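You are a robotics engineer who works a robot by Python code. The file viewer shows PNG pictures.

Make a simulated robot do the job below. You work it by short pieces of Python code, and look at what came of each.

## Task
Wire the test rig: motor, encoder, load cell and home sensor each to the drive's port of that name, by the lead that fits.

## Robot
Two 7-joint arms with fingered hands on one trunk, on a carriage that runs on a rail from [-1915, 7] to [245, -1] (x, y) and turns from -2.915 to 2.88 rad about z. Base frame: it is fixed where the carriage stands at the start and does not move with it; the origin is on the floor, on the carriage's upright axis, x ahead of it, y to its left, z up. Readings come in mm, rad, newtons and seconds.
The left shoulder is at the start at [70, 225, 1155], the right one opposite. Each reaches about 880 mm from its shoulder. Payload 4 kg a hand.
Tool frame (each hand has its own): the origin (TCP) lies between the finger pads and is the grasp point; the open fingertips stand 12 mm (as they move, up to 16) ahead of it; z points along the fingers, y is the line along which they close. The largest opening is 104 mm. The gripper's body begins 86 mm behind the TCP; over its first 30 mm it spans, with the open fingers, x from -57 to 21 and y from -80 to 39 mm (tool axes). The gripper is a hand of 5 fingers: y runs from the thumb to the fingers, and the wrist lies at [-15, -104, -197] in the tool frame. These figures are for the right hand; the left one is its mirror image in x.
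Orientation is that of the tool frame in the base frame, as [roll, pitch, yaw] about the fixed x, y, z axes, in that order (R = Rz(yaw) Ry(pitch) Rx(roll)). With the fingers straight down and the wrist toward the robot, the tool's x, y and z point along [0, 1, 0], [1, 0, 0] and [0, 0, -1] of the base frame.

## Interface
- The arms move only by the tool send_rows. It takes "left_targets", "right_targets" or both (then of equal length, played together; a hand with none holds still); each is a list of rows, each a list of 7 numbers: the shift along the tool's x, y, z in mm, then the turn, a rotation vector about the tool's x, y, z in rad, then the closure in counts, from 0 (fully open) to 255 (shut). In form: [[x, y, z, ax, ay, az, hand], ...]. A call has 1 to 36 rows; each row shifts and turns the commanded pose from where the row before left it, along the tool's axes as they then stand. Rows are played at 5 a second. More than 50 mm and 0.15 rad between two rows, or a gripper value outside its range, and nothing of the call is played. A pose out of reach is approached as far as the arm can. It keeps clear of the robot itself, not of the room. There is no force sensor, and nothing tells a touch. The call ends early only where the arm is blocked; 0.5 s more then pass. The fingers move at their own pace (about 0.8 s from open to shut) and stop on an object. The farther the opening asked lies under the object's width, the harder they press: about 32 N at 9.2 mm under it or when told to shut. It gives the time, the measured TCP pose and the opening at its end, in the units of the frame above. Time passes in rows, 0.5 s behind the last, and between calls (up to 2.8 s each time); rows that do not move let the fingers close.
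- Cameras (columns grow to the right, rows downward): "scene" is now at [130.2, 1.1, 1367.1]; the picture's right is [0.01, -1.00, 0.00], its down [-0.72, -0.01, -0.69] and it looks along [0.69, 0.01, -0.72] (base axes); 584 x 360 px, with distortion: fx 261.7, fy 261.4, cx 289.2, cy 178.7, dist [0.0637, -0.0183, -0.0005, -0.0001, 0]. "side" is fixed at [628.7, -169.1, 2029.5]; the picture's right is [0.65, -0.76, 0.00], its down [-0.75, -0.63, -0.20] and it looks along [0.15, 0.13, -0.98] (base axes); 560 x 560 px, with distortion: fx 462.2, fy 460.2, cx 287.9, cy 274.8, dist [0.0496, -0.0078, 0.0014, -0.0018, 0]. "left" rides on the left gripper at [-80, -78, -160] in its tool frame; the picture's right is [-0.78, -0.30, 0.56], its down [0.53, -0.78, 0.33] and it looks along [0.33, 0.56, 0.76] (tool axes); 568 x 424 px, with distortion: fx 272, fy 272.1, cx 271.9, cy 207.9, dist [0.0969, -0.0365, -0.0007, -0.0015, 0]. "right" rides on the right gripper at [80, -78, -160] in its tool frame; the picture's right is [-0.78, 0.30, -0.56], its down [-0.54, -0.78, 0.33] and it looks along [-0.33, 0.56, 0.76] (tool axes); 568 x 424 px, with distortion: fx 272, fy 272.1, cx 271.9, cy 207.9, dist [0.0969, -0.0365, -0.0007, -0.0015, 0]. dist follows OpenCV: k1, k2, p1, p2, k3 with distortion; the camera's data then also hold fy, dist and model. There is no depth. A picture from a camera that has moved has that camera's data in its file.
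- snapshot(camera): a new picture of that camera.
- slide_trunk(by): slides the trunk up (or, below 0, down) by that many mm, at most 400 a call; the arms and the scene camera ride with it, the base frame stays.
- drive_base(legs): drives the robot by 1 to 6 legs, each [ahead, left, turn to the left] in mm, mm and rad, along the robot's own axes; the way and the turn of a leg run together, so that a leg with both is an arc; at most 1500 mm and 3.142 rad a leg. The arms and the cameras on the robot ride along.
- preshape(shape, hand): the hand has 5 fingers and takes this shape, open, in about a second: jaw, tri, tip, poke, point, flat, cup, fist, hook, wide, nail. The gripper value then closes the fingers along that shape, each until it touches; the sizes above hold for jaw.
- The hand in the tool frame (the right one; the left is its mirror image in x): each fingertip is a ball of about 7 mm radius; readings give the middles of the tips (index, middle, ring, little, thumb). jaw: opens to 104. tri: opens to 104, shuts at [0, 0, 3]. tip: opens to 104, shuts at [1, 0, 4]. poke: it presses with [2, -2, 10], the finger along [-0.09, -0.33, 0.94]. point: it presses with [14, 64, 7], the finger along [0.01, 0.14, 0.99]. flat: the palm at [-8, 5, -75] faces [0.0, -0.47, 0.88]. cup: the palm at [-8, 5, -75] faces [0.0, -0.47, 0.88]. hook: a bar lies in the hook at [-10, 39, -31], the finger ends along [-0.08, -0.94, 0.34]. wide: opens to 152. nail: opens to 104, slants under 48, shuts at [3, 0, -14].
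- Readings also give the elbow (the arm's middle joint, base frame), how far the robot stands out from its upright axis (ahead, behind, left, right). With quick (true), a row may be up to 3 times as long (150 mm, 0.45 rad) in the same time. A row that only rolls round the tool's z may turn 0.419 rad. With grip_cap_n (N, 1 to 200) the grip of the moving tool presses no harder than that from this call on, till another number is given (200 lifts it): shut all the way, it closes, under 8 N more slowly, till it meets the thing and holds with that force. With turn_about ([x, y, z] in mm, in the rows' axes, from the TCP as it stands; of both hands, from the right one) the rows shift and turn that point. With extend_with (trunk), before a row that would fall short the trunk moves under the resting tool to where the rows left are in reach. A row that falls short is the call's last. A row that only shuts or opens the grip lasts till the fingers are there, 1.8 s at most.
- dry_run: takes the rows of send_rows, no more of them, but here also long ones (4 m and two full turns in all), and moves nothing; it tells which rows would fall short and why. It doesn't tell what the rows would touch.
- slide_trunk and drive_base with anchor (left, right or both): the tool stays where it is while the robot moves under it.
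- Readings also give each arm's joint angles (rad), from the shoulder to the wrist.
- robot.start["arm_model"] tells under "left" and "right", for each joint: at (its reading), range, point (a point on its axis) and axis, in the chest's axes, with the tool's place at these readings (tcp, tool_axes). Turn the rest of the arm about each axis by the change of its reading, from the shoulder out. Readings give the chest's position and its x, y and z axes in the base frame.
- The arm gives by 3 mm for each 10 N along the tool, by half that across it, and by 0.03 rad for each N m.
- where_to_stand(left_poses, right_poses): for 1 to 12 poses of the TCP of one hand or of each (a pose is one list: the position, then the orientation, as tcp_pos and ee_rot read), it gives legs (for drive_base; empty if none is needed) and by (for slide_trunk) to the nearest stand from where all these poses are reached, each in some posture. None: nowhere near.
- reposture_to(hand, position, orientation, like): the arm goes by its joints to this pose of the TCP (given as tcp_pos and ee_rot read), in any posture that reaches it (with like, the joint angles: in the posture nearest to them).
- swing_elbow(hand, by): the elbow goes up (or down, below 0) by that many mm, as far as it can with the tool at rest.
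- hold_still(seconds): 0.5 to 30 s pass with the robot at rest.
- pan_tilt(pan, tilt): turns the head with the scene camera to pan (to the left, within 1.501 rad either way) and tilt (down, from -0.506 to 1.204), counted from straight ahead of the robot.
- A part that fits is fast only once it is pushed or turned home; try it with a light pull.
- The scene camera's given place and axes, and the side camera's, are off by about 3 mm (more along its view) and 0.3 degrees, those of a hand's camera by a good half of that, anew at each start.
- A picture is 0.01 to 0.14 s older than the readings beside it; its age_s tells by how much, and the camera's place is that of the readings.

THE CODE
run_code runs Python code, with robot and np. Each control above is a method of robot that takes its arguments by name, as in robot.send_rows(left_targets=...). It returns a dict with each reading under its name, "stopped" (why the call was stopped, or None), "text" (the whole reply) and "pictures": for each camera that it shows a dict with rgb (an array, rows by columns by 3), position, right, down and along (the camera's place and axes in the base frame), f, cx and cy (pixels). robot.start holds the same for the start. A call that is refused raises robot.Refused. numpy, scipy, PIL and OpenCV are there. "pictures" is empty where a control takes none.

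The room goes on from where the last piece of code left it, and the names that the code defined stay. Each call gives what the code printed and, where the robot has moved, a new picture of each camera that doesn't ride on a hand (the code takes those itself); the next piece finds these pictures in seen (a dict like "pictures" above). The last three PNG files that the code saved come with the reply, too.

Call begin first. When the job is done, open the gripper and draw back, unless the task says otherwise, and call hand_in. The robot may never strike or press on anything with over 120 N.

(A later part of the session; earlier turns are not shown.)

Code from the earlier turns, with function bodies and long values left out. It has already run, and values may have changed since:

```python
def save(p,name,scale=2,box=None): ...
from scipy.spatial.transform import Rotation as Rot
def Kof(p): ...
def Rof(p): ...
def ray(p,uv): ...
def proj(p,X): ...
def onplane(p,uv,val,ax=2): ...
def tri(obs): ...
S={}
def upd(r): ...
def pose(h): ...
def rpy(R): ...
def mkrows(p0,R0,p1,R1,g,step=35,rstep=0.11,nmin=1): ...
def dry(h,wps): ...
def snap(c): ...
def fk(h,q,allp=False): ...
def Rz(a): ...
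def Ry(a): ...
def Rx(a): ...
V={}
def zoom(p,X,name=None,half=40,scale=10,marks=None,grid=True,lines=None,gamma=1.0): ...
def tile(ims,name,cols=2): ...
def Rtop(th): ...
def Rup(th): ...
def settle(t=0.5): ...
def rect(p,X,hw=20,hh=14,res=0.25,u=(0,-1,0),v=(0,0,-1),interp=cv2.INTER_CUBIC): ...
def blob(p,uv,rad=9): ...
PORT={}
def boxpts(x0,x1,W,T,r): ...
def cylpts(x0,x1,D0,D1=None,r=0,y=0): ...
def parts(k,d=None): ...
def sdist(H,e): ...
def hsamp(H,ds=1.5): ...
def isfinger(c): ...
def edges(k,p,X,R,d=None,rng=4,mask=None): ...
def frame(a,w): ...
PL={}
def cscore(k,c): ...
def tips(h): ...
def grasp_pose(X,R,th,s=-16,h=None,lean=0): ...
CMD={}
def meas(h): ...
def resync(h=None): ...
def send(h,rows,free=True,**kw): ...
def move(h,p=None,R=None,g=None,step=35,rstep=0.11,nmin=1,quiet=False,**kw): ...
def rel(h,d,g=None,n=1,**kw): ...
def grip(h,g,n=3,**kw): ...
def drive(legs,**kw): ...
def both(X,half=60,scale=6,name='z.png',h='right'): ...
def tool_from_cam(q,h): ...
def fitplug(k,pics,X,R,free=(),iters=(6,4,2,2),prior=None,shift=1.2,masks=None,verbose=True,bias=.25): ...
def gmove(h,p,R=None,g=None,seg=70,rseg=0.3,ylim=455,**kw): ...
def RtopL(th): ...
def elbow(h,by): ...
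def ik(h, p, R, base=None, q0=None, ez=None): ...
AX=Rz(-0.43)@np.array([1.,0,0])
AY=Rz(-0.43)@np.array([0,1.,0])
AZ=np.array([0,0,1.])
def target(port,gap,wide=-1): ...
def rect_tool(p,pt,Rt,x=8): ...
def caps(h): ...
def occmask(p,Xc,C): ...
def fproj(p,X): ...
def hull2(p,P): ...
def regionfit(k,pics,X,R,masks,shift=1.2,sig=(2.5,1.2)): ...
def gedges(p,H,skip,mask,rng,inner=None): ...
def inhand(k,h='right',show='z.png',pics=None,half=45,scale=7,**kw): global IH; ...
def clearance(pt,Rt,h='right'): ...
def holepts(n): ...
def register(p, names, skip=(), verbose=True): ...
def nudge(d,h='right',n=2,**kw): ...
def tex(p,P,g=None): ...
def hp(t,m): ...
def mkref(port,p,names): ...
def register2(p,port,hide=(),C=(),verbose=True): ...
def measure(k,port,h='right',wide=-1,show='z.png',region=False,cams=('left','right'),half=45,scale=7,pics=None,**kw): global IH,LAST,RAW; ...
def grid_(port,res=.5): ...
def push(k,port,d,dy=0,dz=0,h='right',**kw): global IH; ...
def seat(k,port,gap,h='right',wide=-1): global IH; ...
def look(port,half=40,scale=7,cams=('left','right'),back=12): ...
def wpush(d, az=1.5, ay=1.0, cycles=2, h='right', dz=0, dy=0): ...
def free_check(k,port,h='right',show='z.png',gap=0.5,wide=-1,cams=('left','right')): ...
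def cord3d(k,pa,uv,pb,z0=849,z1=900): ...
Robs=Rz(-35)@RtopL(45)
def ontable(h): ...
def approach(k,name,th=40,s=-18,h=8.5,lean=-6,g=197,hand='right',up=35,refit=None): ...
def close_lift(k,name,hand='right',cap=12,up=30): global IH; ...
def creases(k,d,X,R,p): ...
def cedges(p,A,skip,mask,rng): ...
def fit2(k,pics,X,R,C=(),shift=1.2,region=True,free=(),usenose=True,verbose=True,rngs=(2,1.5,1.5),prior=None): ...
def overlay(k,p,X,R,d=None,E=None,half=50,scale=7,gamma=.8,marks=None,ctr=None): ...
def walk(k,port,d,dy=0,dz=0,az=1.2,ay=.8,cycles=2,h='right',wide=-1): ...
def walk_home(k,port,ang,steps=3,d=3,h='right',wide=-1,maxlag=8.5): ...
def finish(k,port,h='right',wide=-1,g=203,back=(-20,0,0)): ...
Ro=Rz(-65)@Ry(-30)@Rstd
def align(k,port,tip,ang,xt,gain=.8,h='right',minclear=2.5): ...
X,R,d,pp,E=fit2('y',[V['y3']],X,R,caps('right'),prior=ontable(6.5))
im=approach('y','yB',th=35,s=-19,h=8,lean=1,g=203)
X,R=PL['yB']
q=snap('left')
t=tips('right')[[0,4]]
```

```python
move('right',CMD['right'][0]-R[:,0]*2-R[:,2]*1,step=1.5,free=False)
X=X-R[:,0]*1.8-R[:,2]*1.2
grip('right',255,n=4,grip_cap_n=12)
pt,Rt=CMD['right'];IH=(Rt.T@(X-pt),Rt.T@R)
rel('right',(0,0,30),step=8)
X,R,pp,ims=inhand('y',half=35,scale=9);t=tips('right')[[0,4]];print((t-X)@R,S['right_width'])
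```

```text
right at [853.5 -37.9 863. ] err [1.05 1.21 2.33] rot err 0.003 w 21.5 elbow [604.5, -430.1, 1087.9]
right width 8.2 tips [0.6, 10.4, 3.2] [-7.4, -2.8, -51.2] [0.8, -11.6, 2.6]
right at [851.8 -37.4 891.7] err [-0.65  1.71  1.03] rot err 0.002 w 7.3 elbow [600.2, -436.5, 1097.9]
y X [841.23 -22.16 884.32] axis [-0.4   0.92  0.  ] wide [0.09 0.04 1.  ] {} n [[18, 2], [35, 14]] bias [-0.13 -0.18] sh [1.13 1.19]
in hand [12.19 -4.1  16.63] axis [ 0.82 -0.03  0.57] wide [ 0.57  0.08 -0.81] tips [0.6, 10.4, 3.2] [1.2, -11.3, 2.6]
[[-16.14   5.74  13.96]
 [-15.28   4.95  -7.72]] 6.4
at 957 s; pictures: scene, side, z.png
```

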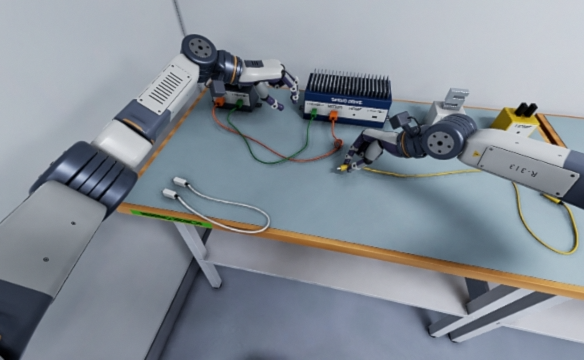

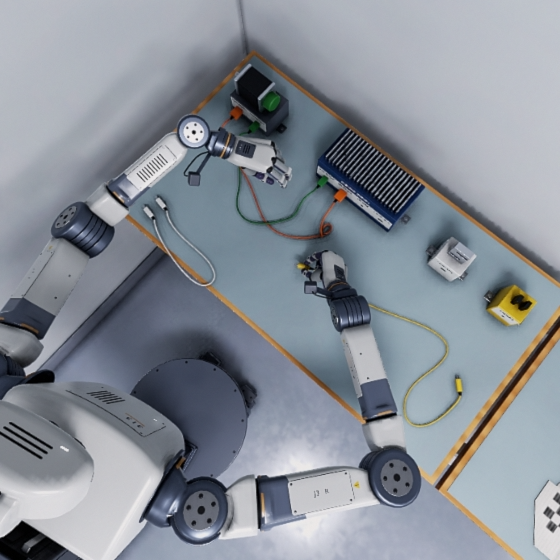

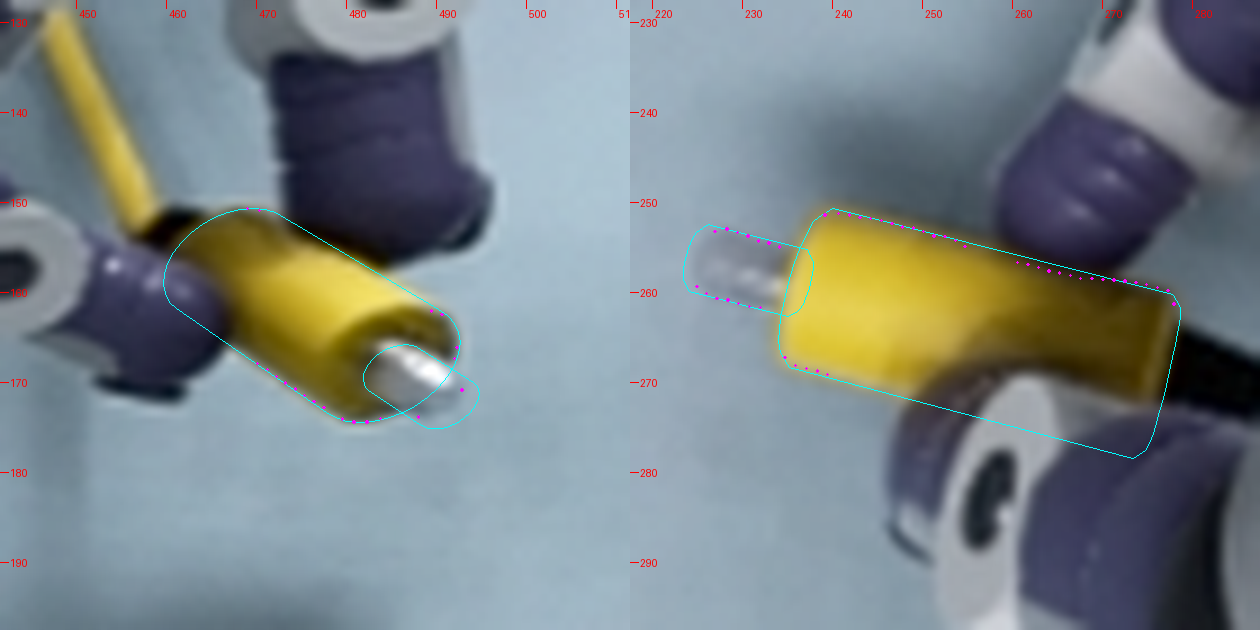

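```python
gmove('left',[1000,130,1010],Robs,rseg=.2)
gmove('left',[1005,70,985],Robs)
def rollIH(deg):
    global IH
    IH=(IH[0],IH[1]@Rx(deg))
def ytarget(port,gap,roll=80,h='right'):
    # tool pose with the barrel on the port axis; roll = angle of the thumb side from horizontal
    a=IH[1][:,0];Ft=frame(a,np.array([0,-1.,0])-a*(-a[1]));Fb=frame(AX,np.cos(np.radians(roll))*AY+np.sin(np.radians(roll))*AZ)
    Rt=Fb@Ft.T;X=PORT[port]-AX*gap;return X-Rt@IH[0],Rt
pt,Rt=ytarget('dH',40,78);print(pt,clearance(pt,Rt),ik('right',pt,Rt))
p0,R0=CMD['right'];w=Rot.from_matrix(R0.T@Rt).as_rotvec()
gmove('right',[900,-60,950],R0@Rot.from_rotvec(w*.45).as_matrix(),rseg=.2)
gmove('right',pt+[-20,0,40],Rt,rseg=.2)
gmove('right',pt+[0,0,18],Rt,step=12)
X,R,pp,ims=inhand('y',half=35,scale=9);t=tips('right')[[0,4]];print((t-X)@R,S['right_width'])
save(pp[0],'a.png',2)
```

```text
left at [1000.   130.5 1010.1] err [0.  0.5 0.1] rot err 0.003 w 22.2 elbow [575.1, 295.2, 1014.3]
left at [1004.5   70.4  985. ] err [-0.5  0.4  0. ] rot err 0.006 w 22.2 elbow [580.4, 263.4, 1019.9]
[1009.17  -50.25  890.47] 12.067315857890549 (array([ 1.28,  0.77, -1.48,  1.32, -1.64,  0.68, -0.3 ]), np.float64(0.0011389704171453896), array([ 642.11, -377.42, 1081.63]), array([ 886.08, -176.38, 1028.23]))
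right at [900.5 -60.6 950.5] err [ 0.5 -0.6  0.5] rot err 0.006 w 7.7 elbow [594.0, -452.7, 1113.4]
right at [988.7 -49.5 930. ] err [-0.47  0.75 -0.47] rot err 0.002 w 6.2 elbow [635.7, -398.1, 1098.1]
right at [1008.2  -48.   909.3] err [-0.97  2.25  0.83] rot err 0.002 w 6.2 elbow [641.8, -378.1, 1088.5]
y X [1033.36  -41.28  909.66] axis [1.   0.01 0.01] wide [ 0.01 -0.99  0.1 ] {} n [[39, 10], [34, 14]] bias [ 0.11 -0.16] sh [0.56 0.56]
in hand [15.07 -3.58 20.7 ] axis [ 0.81 -0.05  0.59] wide [ 0.59  0.11 -0.8 ] tips [0.6, 10.4, 3.2] [0.4, -12.1, 3.1]
[[-23.08   6.76  12.45]
 [-22.27   4.21  -9.89]] 6.2
at 978 s; pictures: scene, side, z.png, a.png
```

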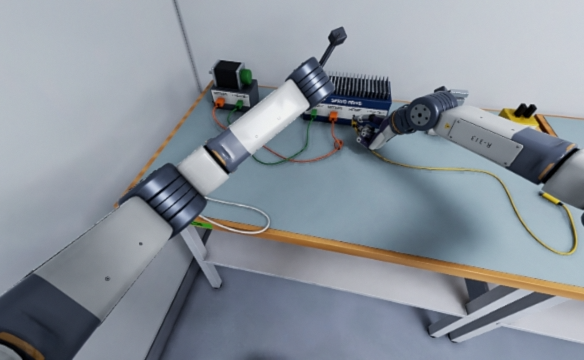

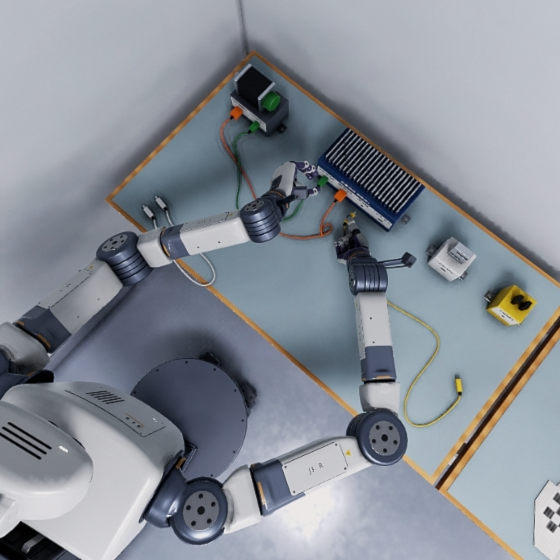

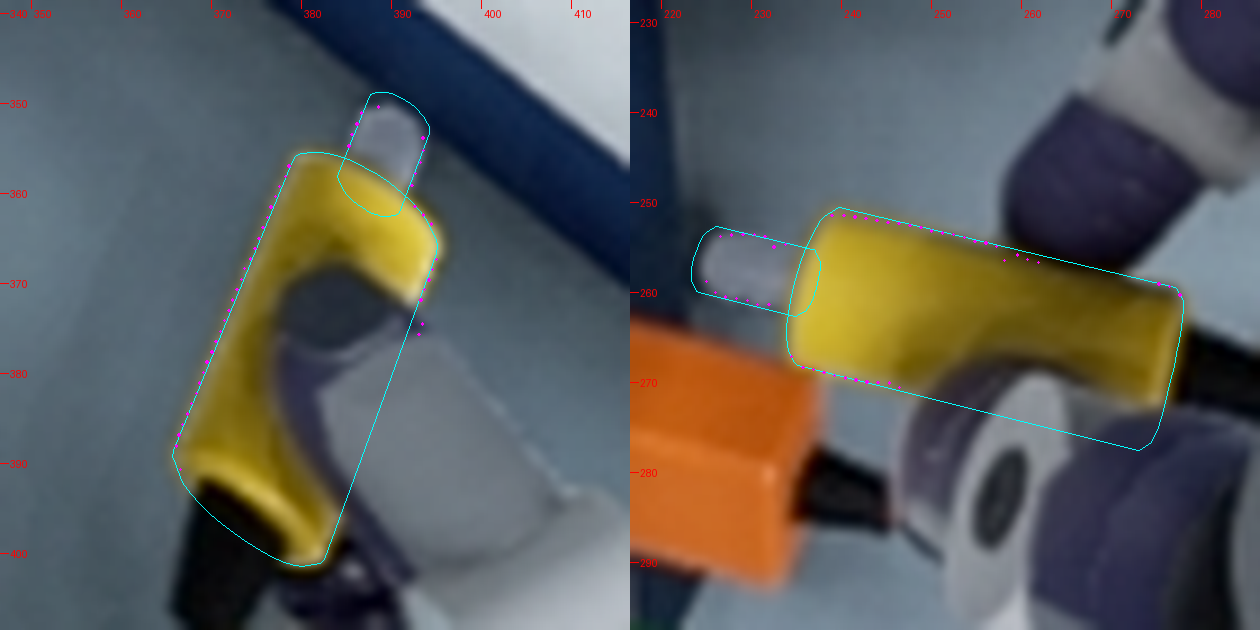

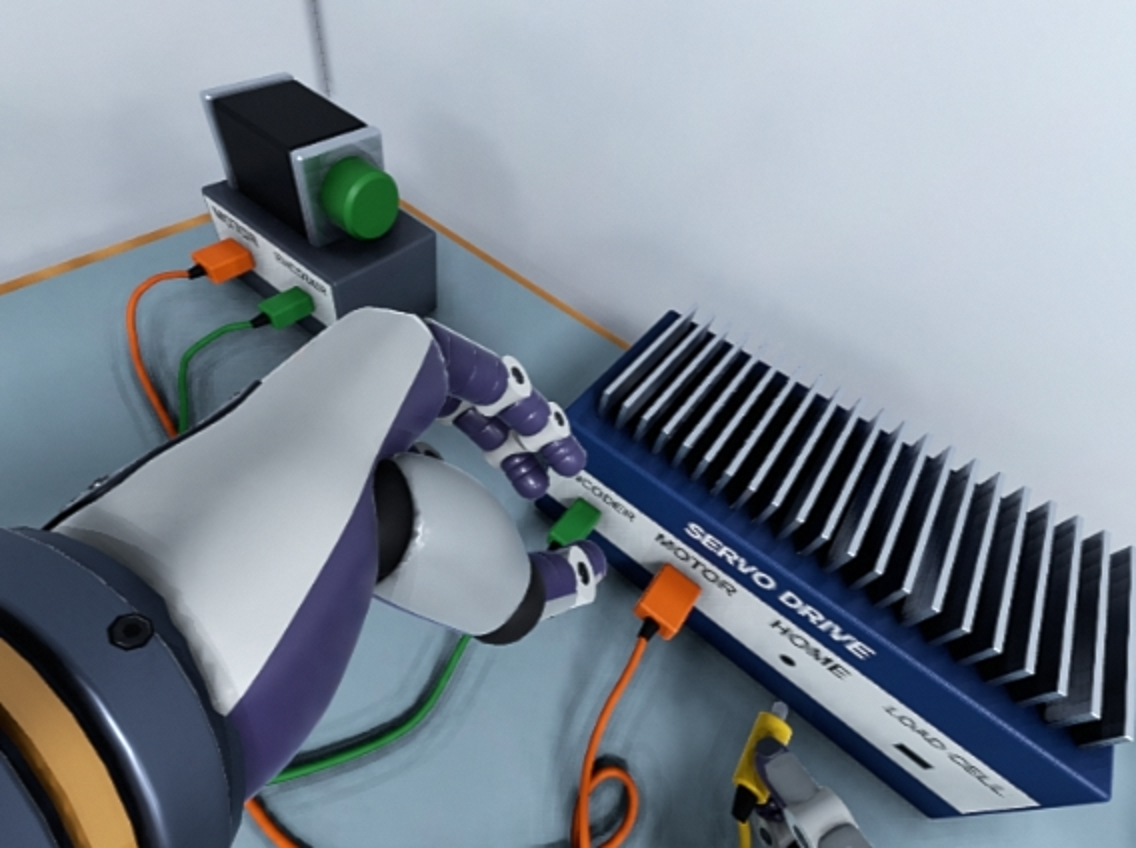

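```python
pt,Rt=ytarget('dH',22,80);print(clearance(pt,Rt))
gmove('right',pt+[0,0,2],Rt,step=5,free=False)
IH=(IH[0],Rt.T@frame(AX,-AY))
NR=np.array([0,1,1.])
tip,ang,ims=measure('y','dH',half=40,scale=8,region=True)
```

```text
13.105980892515959
right at [1021.9  -51.2  892. ] err [-0.42  0.17 -1.47] rot err 0.004 w 6.2 elbow [647.3, -368.0, 1076.5]
 reg [-2.98 -1.46  0.3 ] ncc 0.95 seen 1.00
 reg [ 0.83 -0.67 -0.74] ncc 0.89 seen 1.00
TIP off port (x,y,z) [-15.58  -1.47   2.94] gap 25.1 roll,pitch,yaw [-2.28 -0.25 -0.37] IH [13.47 -4.07 17.63] tips [0.6, 10.4, 3.2] [0.4, -12.1, 3.1] n [39, 52]
at 980 s; pictures: scene, side, z.png
```

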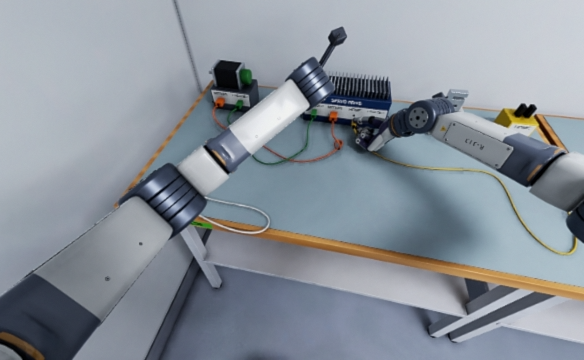

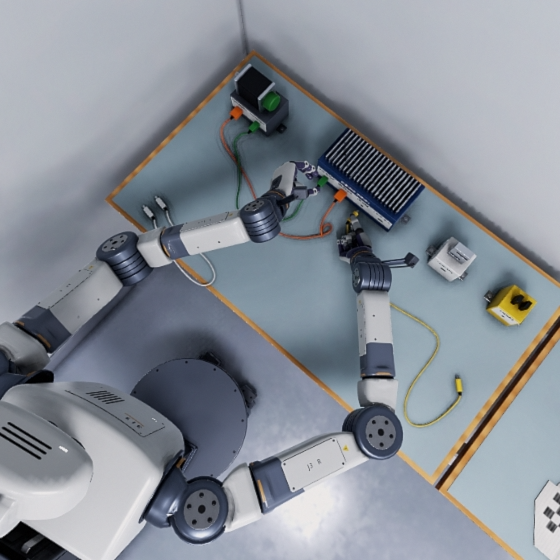

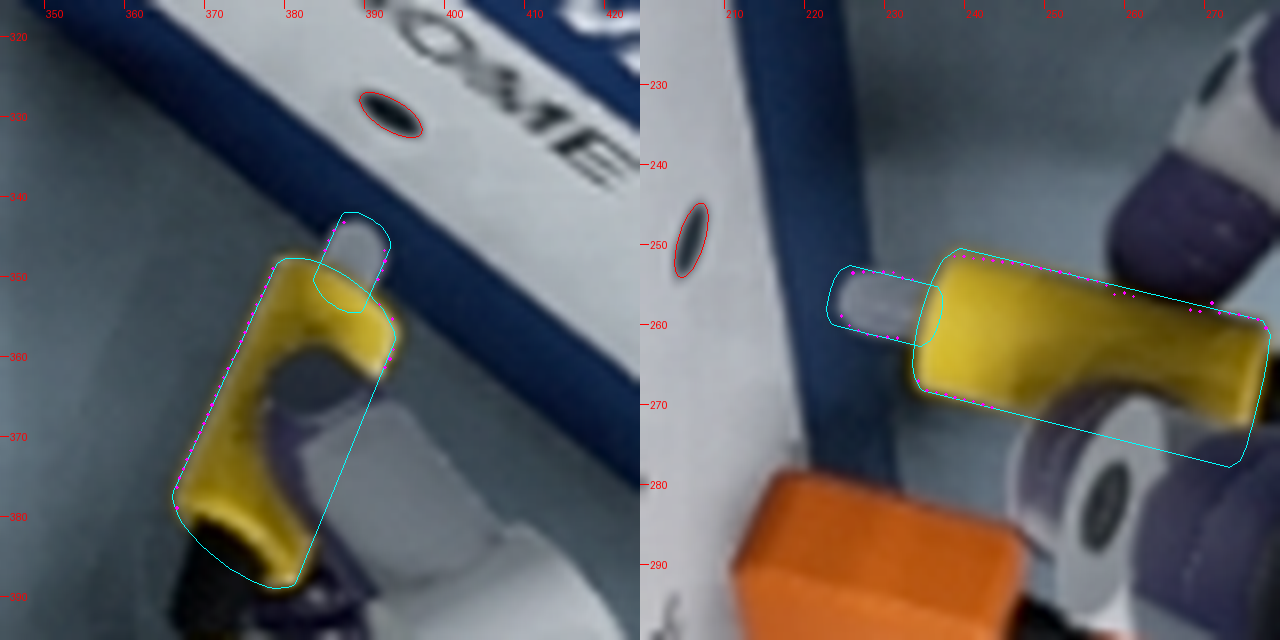

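```python
align('y','dH',tip,ang*NR,-6)
tip,ang,ims=measure('y','dH',half=40,scale=8,region=True)
align('y','dH',tip,ang*NR,-3,gain=.5)
tip,ang,ims2=measure('y','dH',half=40,scale=8,region=True)
tile(ims+ims2,'z.png')
```

```text
clear 12.4
 reg [-2.86 -1.49  0.28] ncc 0.94 seen 0.96
 reg [-1.5   0.18  0.78] ncc 0.84 seen 0.96
TIP off port (x,y,z) [-5.35  1.05 -0.43] gap 14.9 roll,pitch,yaw [-4.22  0.95  0.  ] IH [13.37 -4.02 18.89] tips [0.6, 10.4, 3.2] [0.4, -12.1, 3.1] n [37, 55]
clear 12.2
 reg [-3.09 -1.37  0.59] ncc 0.90 seen 0.93
 reg [-0.48  0.38  0.04] ncc 0.79 seen 0.90
TIP off port (x,y,z) [-2.73 -0.18 -0.2 ] gap 12.2 roll,pitch,yaw [-6.08  0.35  0.45] IH [13.72 -3.77 18.87] tips [0.6, 10.4, 3.2] [0.4, -12.1, 3.1] n [32, 40]
at 983 s; pictures: scene, side, z.png
```

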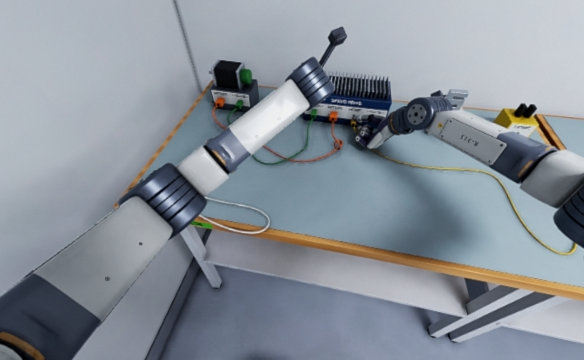

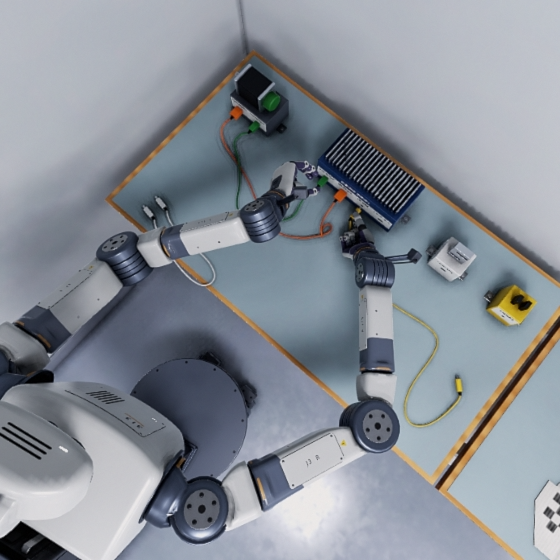

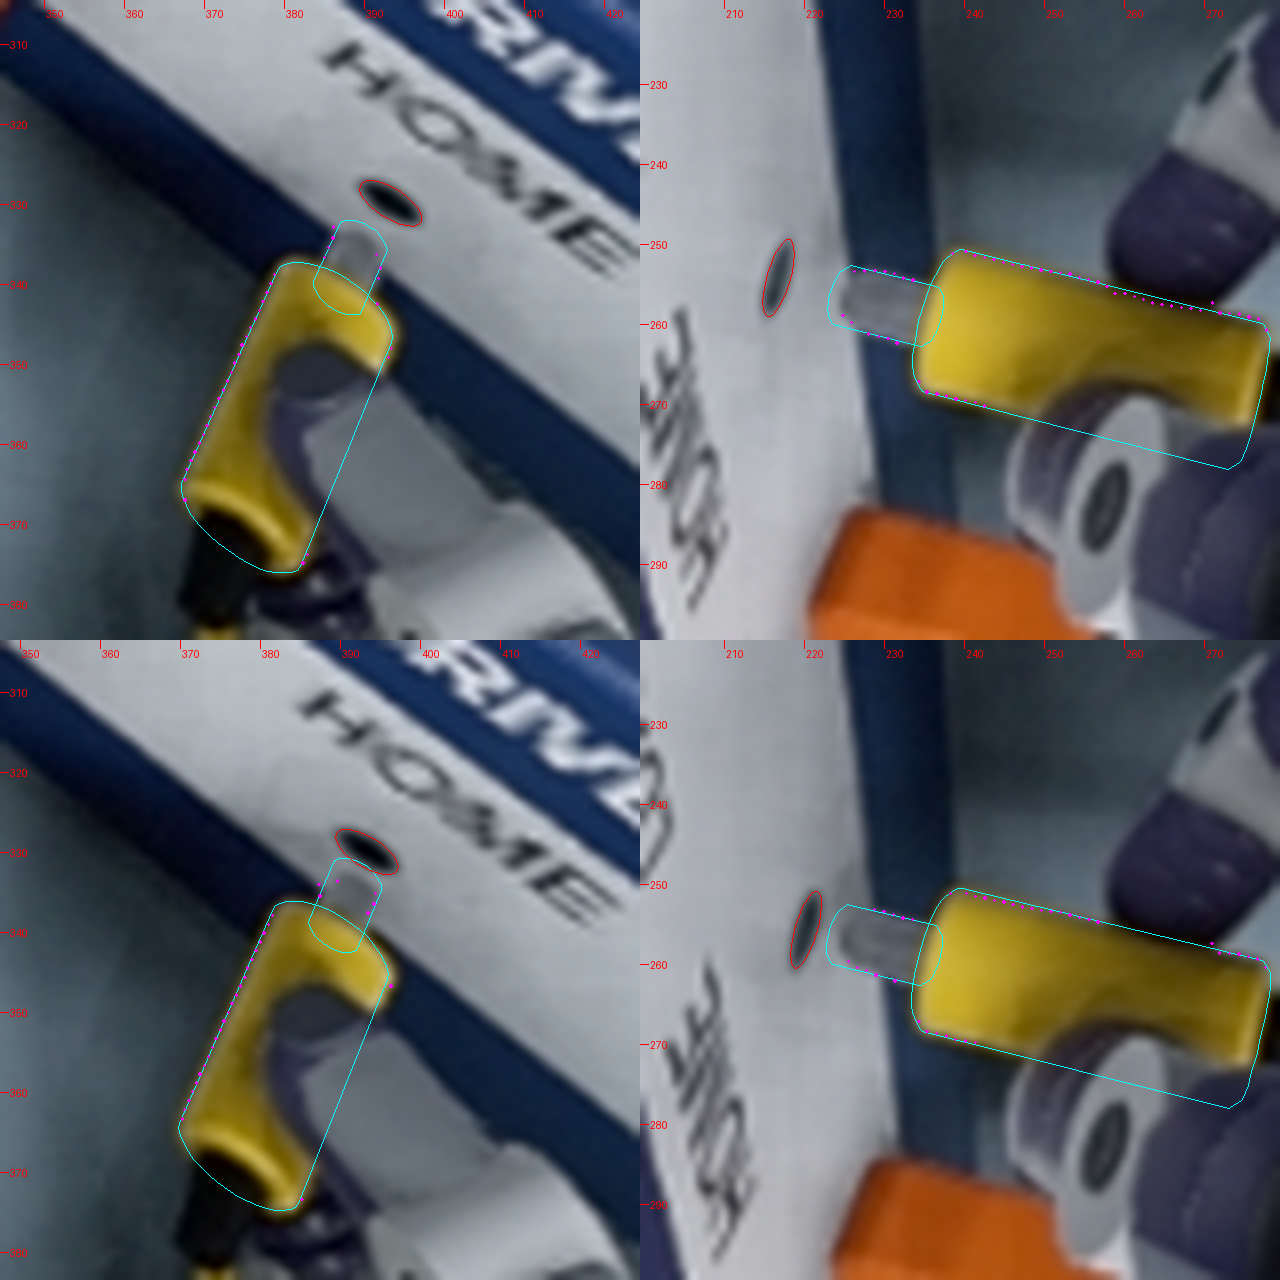

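```python
nudge((2,.1,.2),quiet=True)
wpush(6,az=.3,ay=.3,cycles=1)
seat('y','dH',5.5)
tip,ang,ims=measure('y','dH',half=40,scale=8,region=True,usenose=False);print(S['right_width'])
```

```text
lag [-1.89 -0.35 -0.1 ] [0.6, 10.4, 3.2] [-1.0, -9.8, 3.1]
 reg [-3.07 -1.35  0.67] ncc 0.88 seen 0.82
 reg [-1.    1.12  0.86] ncc 0.71 seen 0.73
TIP off port (x,y,z) [3.19 0.14 0.15] gap 6.3 roll,pitch,yaw [-2.52 -1.13 -0.01] IH [11.86 -3.65 17.9 ] tips [0.6, 10.4, 3.2] [-1.0, -9.8, 3.1] n [28, 33]
4.4
at 986 s; pictures: scene, side, z.png
```

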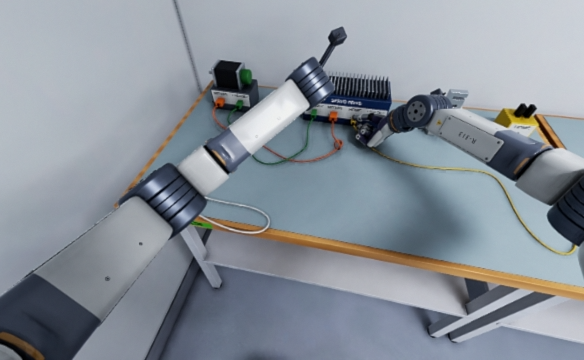

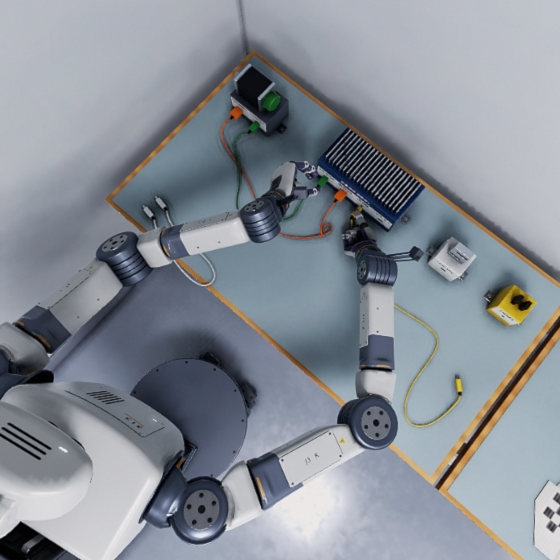

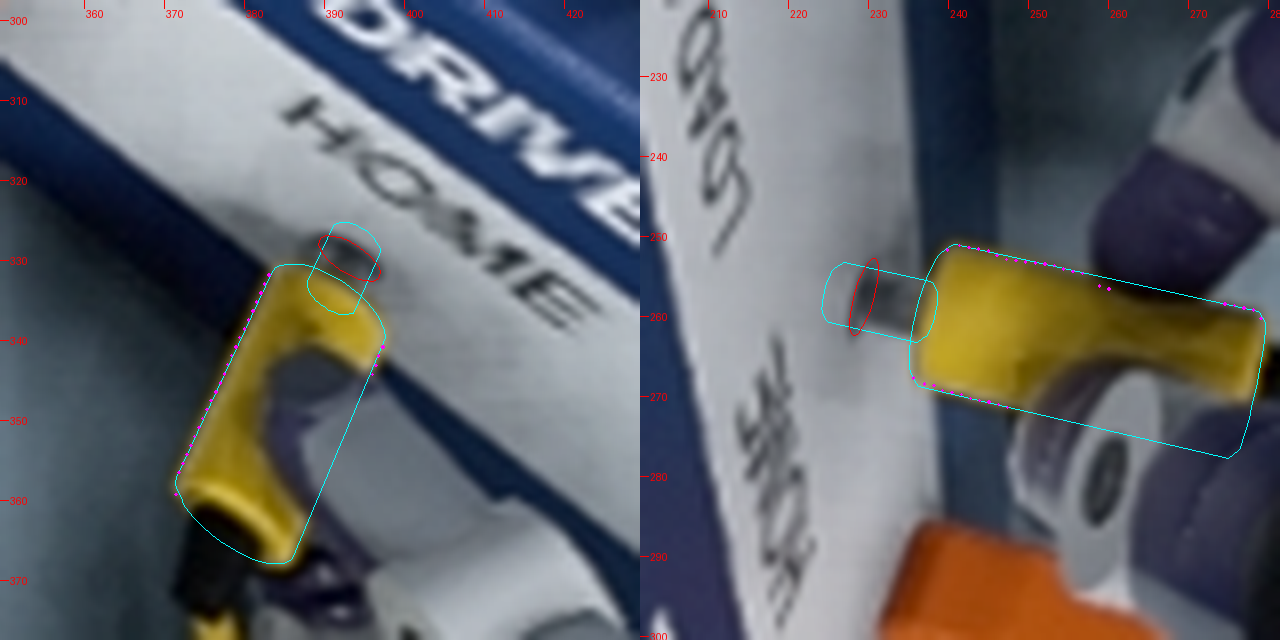

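```python
tip,ang,im=walk('y','dH',4,dz=.8,dy=.5,az=.8,ay=.5,cycles=1);print(S['right_width']);tile(im,'z.png')
```

```text
lag [-2.09 -0.72 -0.9 ] [0.6, 10.4, 3.2] [-1.0, -9.8, 3.1]
 reg [-2.26 -1.31  1.76] ncc 0.86 seen 0.78
 reg [-1.08  0.38 -0.21] ncc 0.70 seen 0.68
TIP off port (x,y,z) [4.52 0.13 0.06] gap 5.0 roll,pitch,yaw [-2.82 -2.06 -0.14] IH [ 9.91 -2.43 16.13] tips [0.6, 10.4, 3.2] [-1.0, -9.8, 3.1] n [28, 30]
4.3
at 988 s; pictures: scene, side, z.png
```

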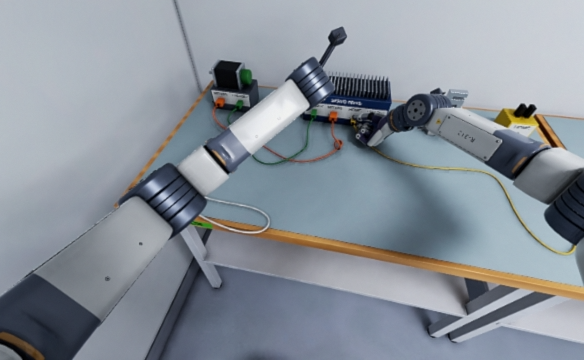

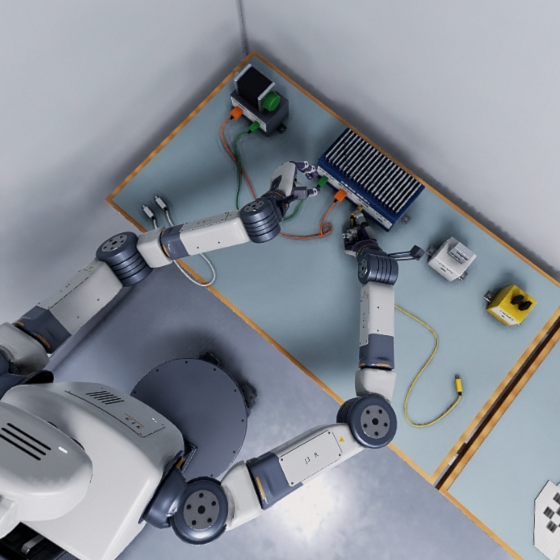

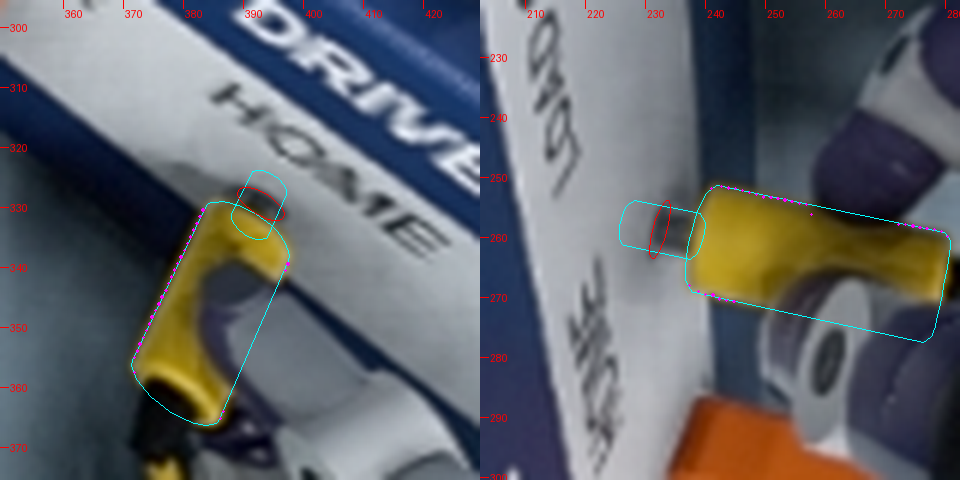

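```python
tip,ang,im=walk('y','dH',3,dz=1.3,dy=.3,az=1,ay=.6,cycles=2);print(S['right_width']);tile(im,'z.png')
```

```text
lag [-3.19 -1.11 -0.8 ] [0.6, 10.4, 3.2] [-2.9, -8.6, 3.4]
 reg [-2.27 -1.32  1.71] ncc 0.87 seen 0.77
 reg [0.32 0.62 0.41] ncc 0.70 seen 0.67
TIP off port (x,y,z) [5.78 0.15 0.22] gap 3.7 roll,pitch,yaw [-2.83 -1.11 -0.29] IH [ 8.57 -1.34 15.08] tips [0.6, 10.4, 3.2] [-2.9, -8.6, 3.4] n [28, 31]
4.1
at 992 s; pictures: scene, side, z.png
```

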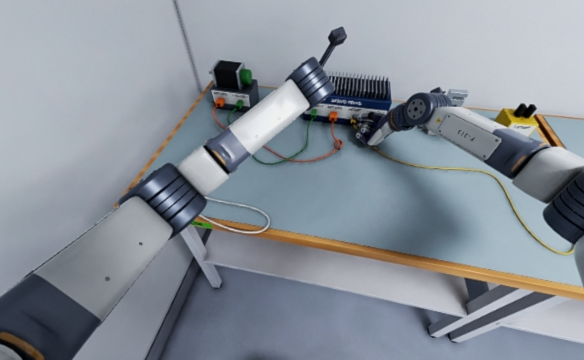

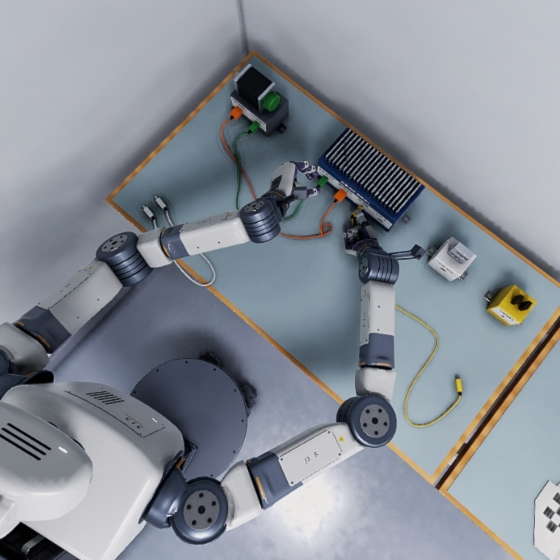

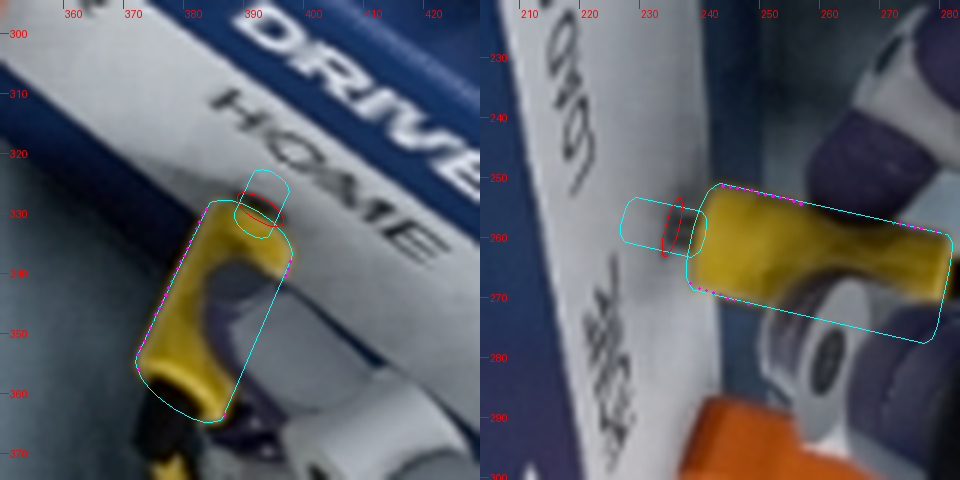

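```python
nudge((-3.5,0,-1),n=3,quiet=True)
grip('right',210,n=4)
t=tips('right')[[0,4]];B=np.c_[AX,AY,AZ];print((t-PORT['dH'])@B)
seat('y','dH',3.7)
tip,ang,im=measure('y','dH',half=40,scale=8,region=True,usenose=False)
```

```text
right width 20.6 tips [-0.1, 15.9, 3.4] [-9.5, -4.0, -46.6] [0.2, -16.5, 3.4]
[[-23.31  -5.73 -15.61]
 [-21.68  -0.39  16.3 ]]
 reg [-2.79 -1.22  1.29] ncc 0.87 seen 0.66
 reg [-0.5  -0.12 -0.56] ncc 0.68 seen 0.68
TIP off port (x,y,z) [ 5.52  0.21 -0.13] gap 4.0 roll,pitch,yaw [-2.91 -0.4   0.  ] IH [11.24 -2.24 16.85] tips [-0.1, 15.9, 3.4] [0.9, -16.3, 2.9] n [31, 50]
at 995 s; pictures: scene, side, z.png
```

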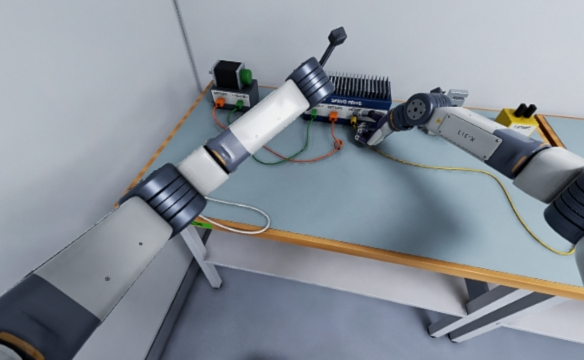

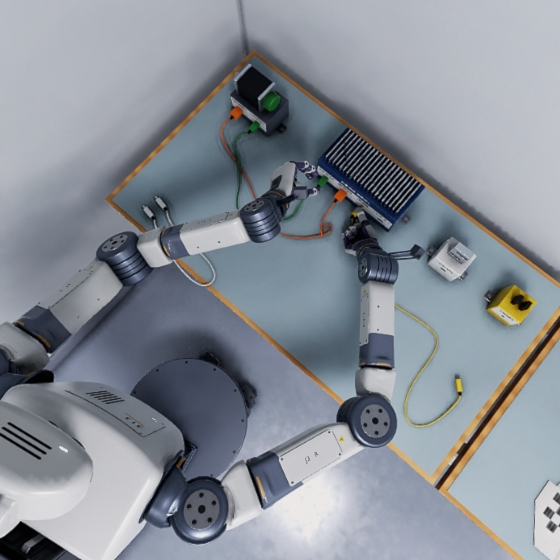

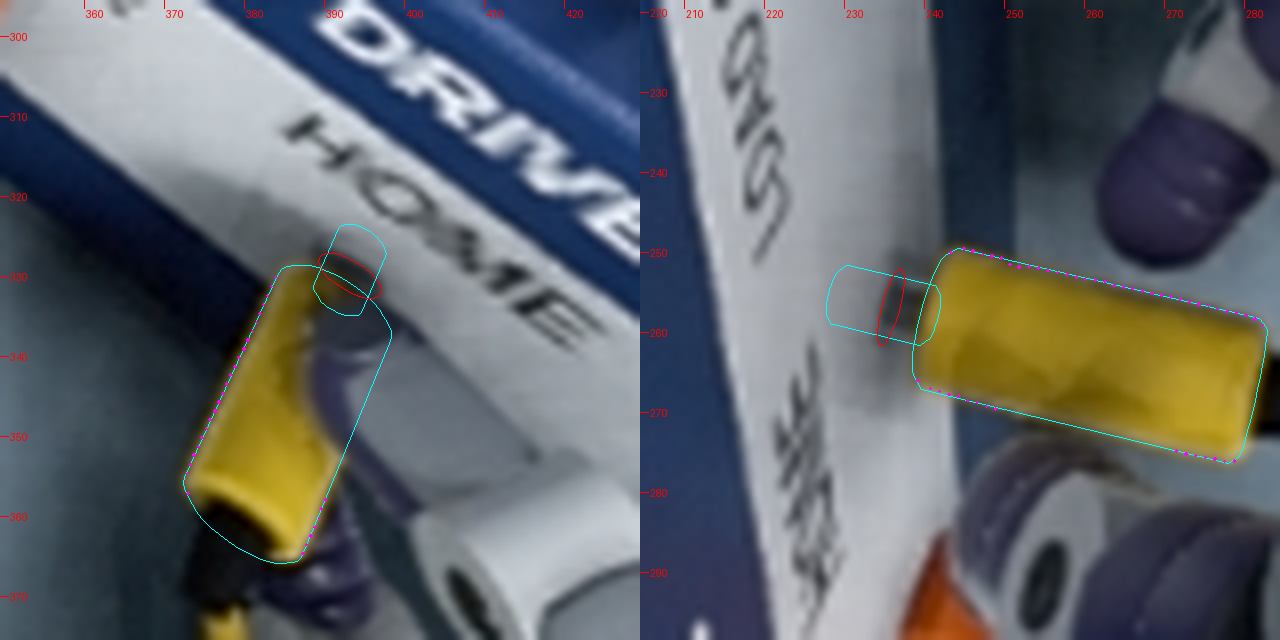

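```python
nudge((-2.5,4.2,.2),n=3,quiet=True)
grip('right',255,n=4,grip_cap_n=14)
tip,ang,im=walk('y','dH',5,dz=1.2,dy=0,az=1,ay=.6,cycles=2);print(S['right_width'])
tip,ang,im2=walk('y','dH',3,dz=.6-np.clip(ang[1],-4,4)*.35,dy=np.clip(ang[2],-4,4)*.25,az=1,ay=.6,cycles=2);print(S['right_width']);tile(im+im2,'z.png',4)
```

```text
right width 11.4 tips [1.2, 11.8, 3.5] [-9.0, -2.8, -53.7] [-0.4, -9.9, 2.2]
lag [-2.93 -0.72 -0.6 ] [1.2, 11.8, 3.5] [-1.1, -10.3, 1.8]
 reg [-2.91 -3.23  1.99] ncc 0.87 seen 0.71
 reg [-1.22  0.86 -0.85] ncc 0.71 seen 0.63
TIP off port (x,y,z) [ 5.58  0.24 -0.1 ] gap 3.9 roll,pitch,yaw [2.49 2.71 0.83] IH [11.72 -0.55 12.15] tips [1.2, 11.8, 3.5] [-1.1, -10.3, 1.8] n [15, 41]
11.6
lag [-4.53 -0.11  0.25] [1.1, 13.1, 3.8] [-1.9, -9.3, 1.5]
 reg [-2.99 -3.28  2.03] ncc 0.86 seen 0.73
 reg [ 0.26  0.24 -0.57] ncc 0.70 seen 0.65
TIP off port (x,y,z) [ 6.19  0.29 -0.17] gap 3.3 roll,pitch,yaw [-2.06  0.83 -2.16] IH [ 9.57 -0.47 11.04] tips [1.1, 13.1, 3.8] [-1.9, -9.3, 1.5] n [17, 44]
11.6
at 1006 s; pictures: scene, side, z.png
```

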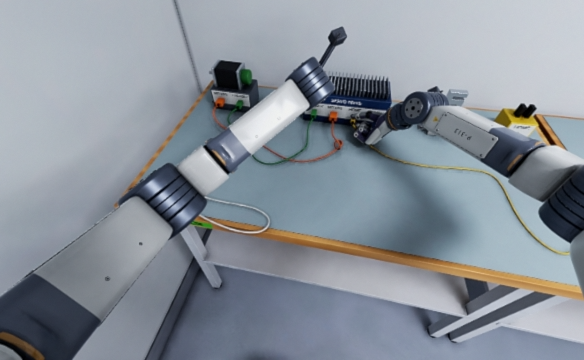

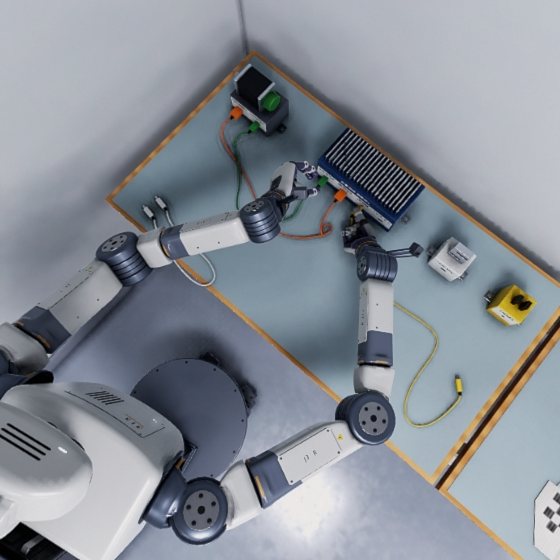

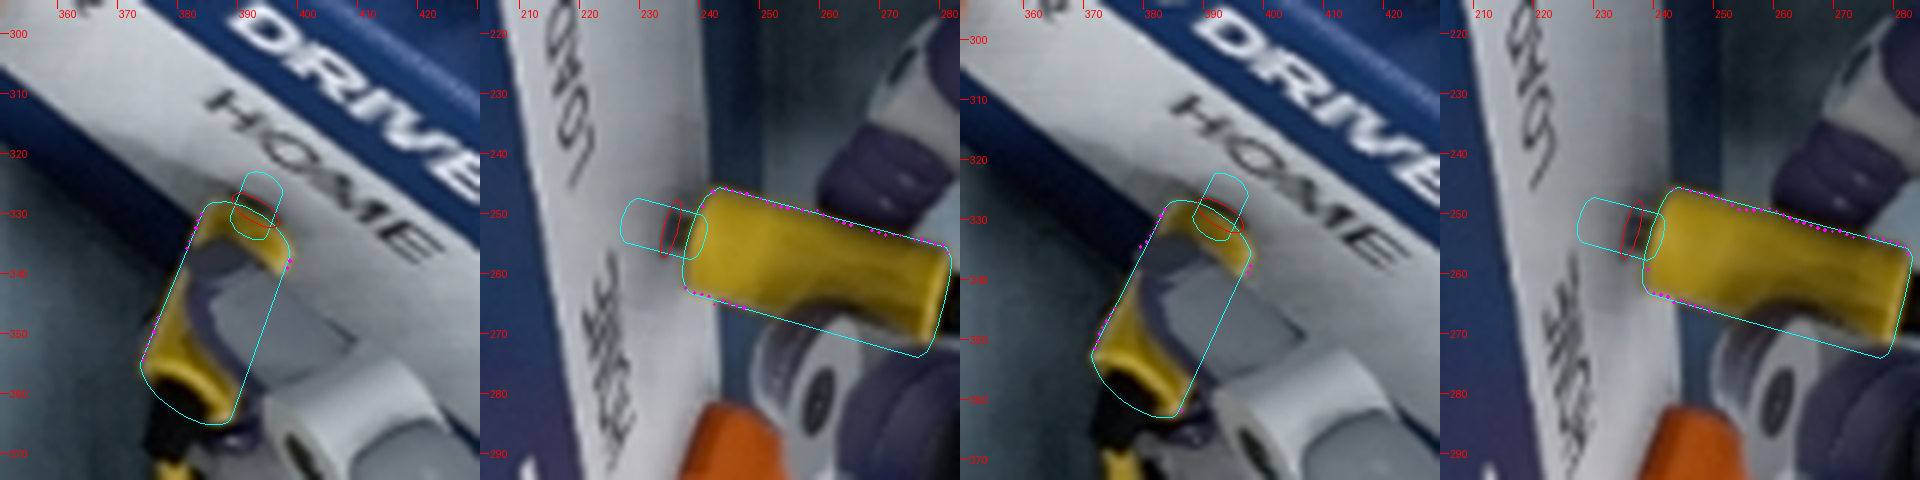

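```python
grip('right',255,n=3,grip_cap_n=17)
ang=walk_home('y','dH',ang,steps=2,d=2.5)
```

```text
right width 9.7 tips [3.1, 14.2, 3.4] [-7.9, -2.0, -57.4] [-1.0, -8.0, 1.9]
lag [-2.73 -0.34 -1.86] [2.2, 13.3, 4.2] [-2.0, -8.3, 2.6]
 reg [-3.06 -3.24  2.17] ncc 0.86 seen 0.69
 reg [-0.51  0.89  0.25] ncc 0.68 seen 0.64
TIP off port (x,y,z) [8.31 0.19 0.07] gap 1.2 roll,pitch,yaw [ 1.44 -4.9   0.7 ] IH [ 9.27 -0.05 10.87] tips [2.2, 13.3, 4.2] [-2.0, -8.3, 2.6] n [15, 40]
lag [-5.42 -1.72 -2.56] [2.2, 13.3, 4.2] [-3.6, -7.7, 1.2]
 reg [-3.47 -2.23  0.76] ncc 0.86 seen 0.68
 reg [-1.52  0.58 -0.92] ncc 0.65 seen 0.61
TIP off port (x,y,z) [9.22 0.26 0.35] gap 0.2 roll,pitch,yaw [ 3.06 -4.79  1.38] IH [8.03 1.14 9.97] tips [2.2, 13.3, 4.2] [-3.6, -7.7, 1.2] n [15, 43]
at 1014 s; pictures: scene, side, z.png
```

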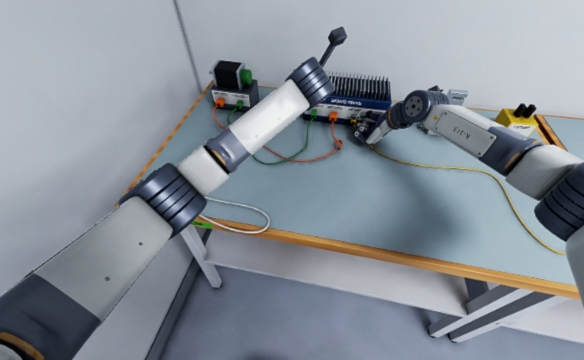

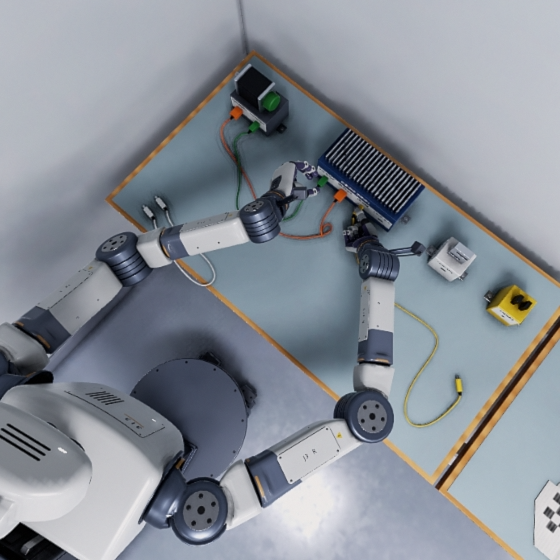

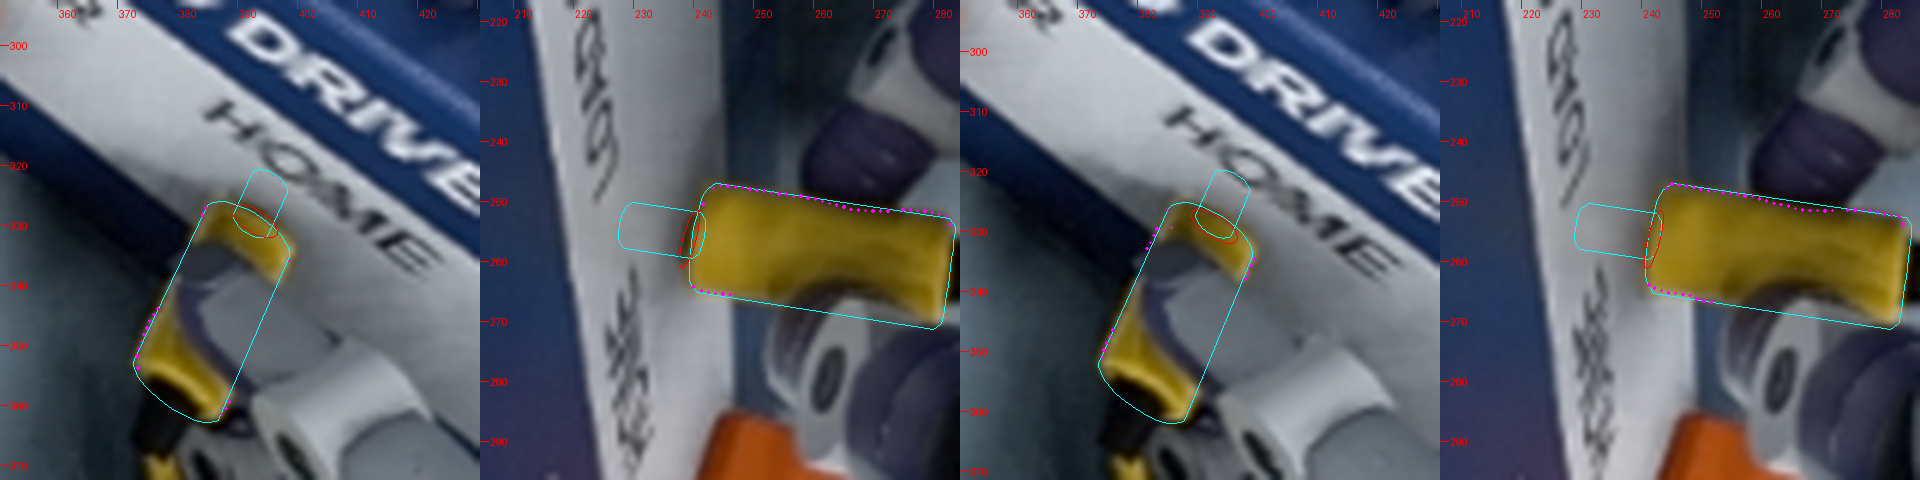

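```python
grip('right',255,n=3,grip_cap_n=13)
tip,ang,im=walk('y','dH',.8,dz=2,dy=.4,az=.8,ay=.5,cycles=1);print(S['right_width']);tile(im,'z.png')
```

```text
right width 8.6 tips [1.6, 12.6, 4.5] [-7.9, -2.0, -57.4] [-4.9, -8.1, 0.3]
lag [-1.3  -3.98 -2.06] [1.3, 11.1, 4.3] [-4.5, -8.0, 1.1]
 reg [-2.98 -1.6   0.84] ncc 0.84 seen 0.59
 reg [-1.45  0.01  0.43] ncc 0.60 seen 0.60
TIP off port (x,y,z) [ 8.33  0.09 -0.77] gap 1.1 roll,pitch,yaw [-3.01  2.18 -3.64] IH [6.37 3.11 9.49] tips [0.6, 11.9, 4.0] [-4.5, -8.0, 1.1] n [26, 24]
8.6
at 1018 s; pictures: scene, side, z.png
```

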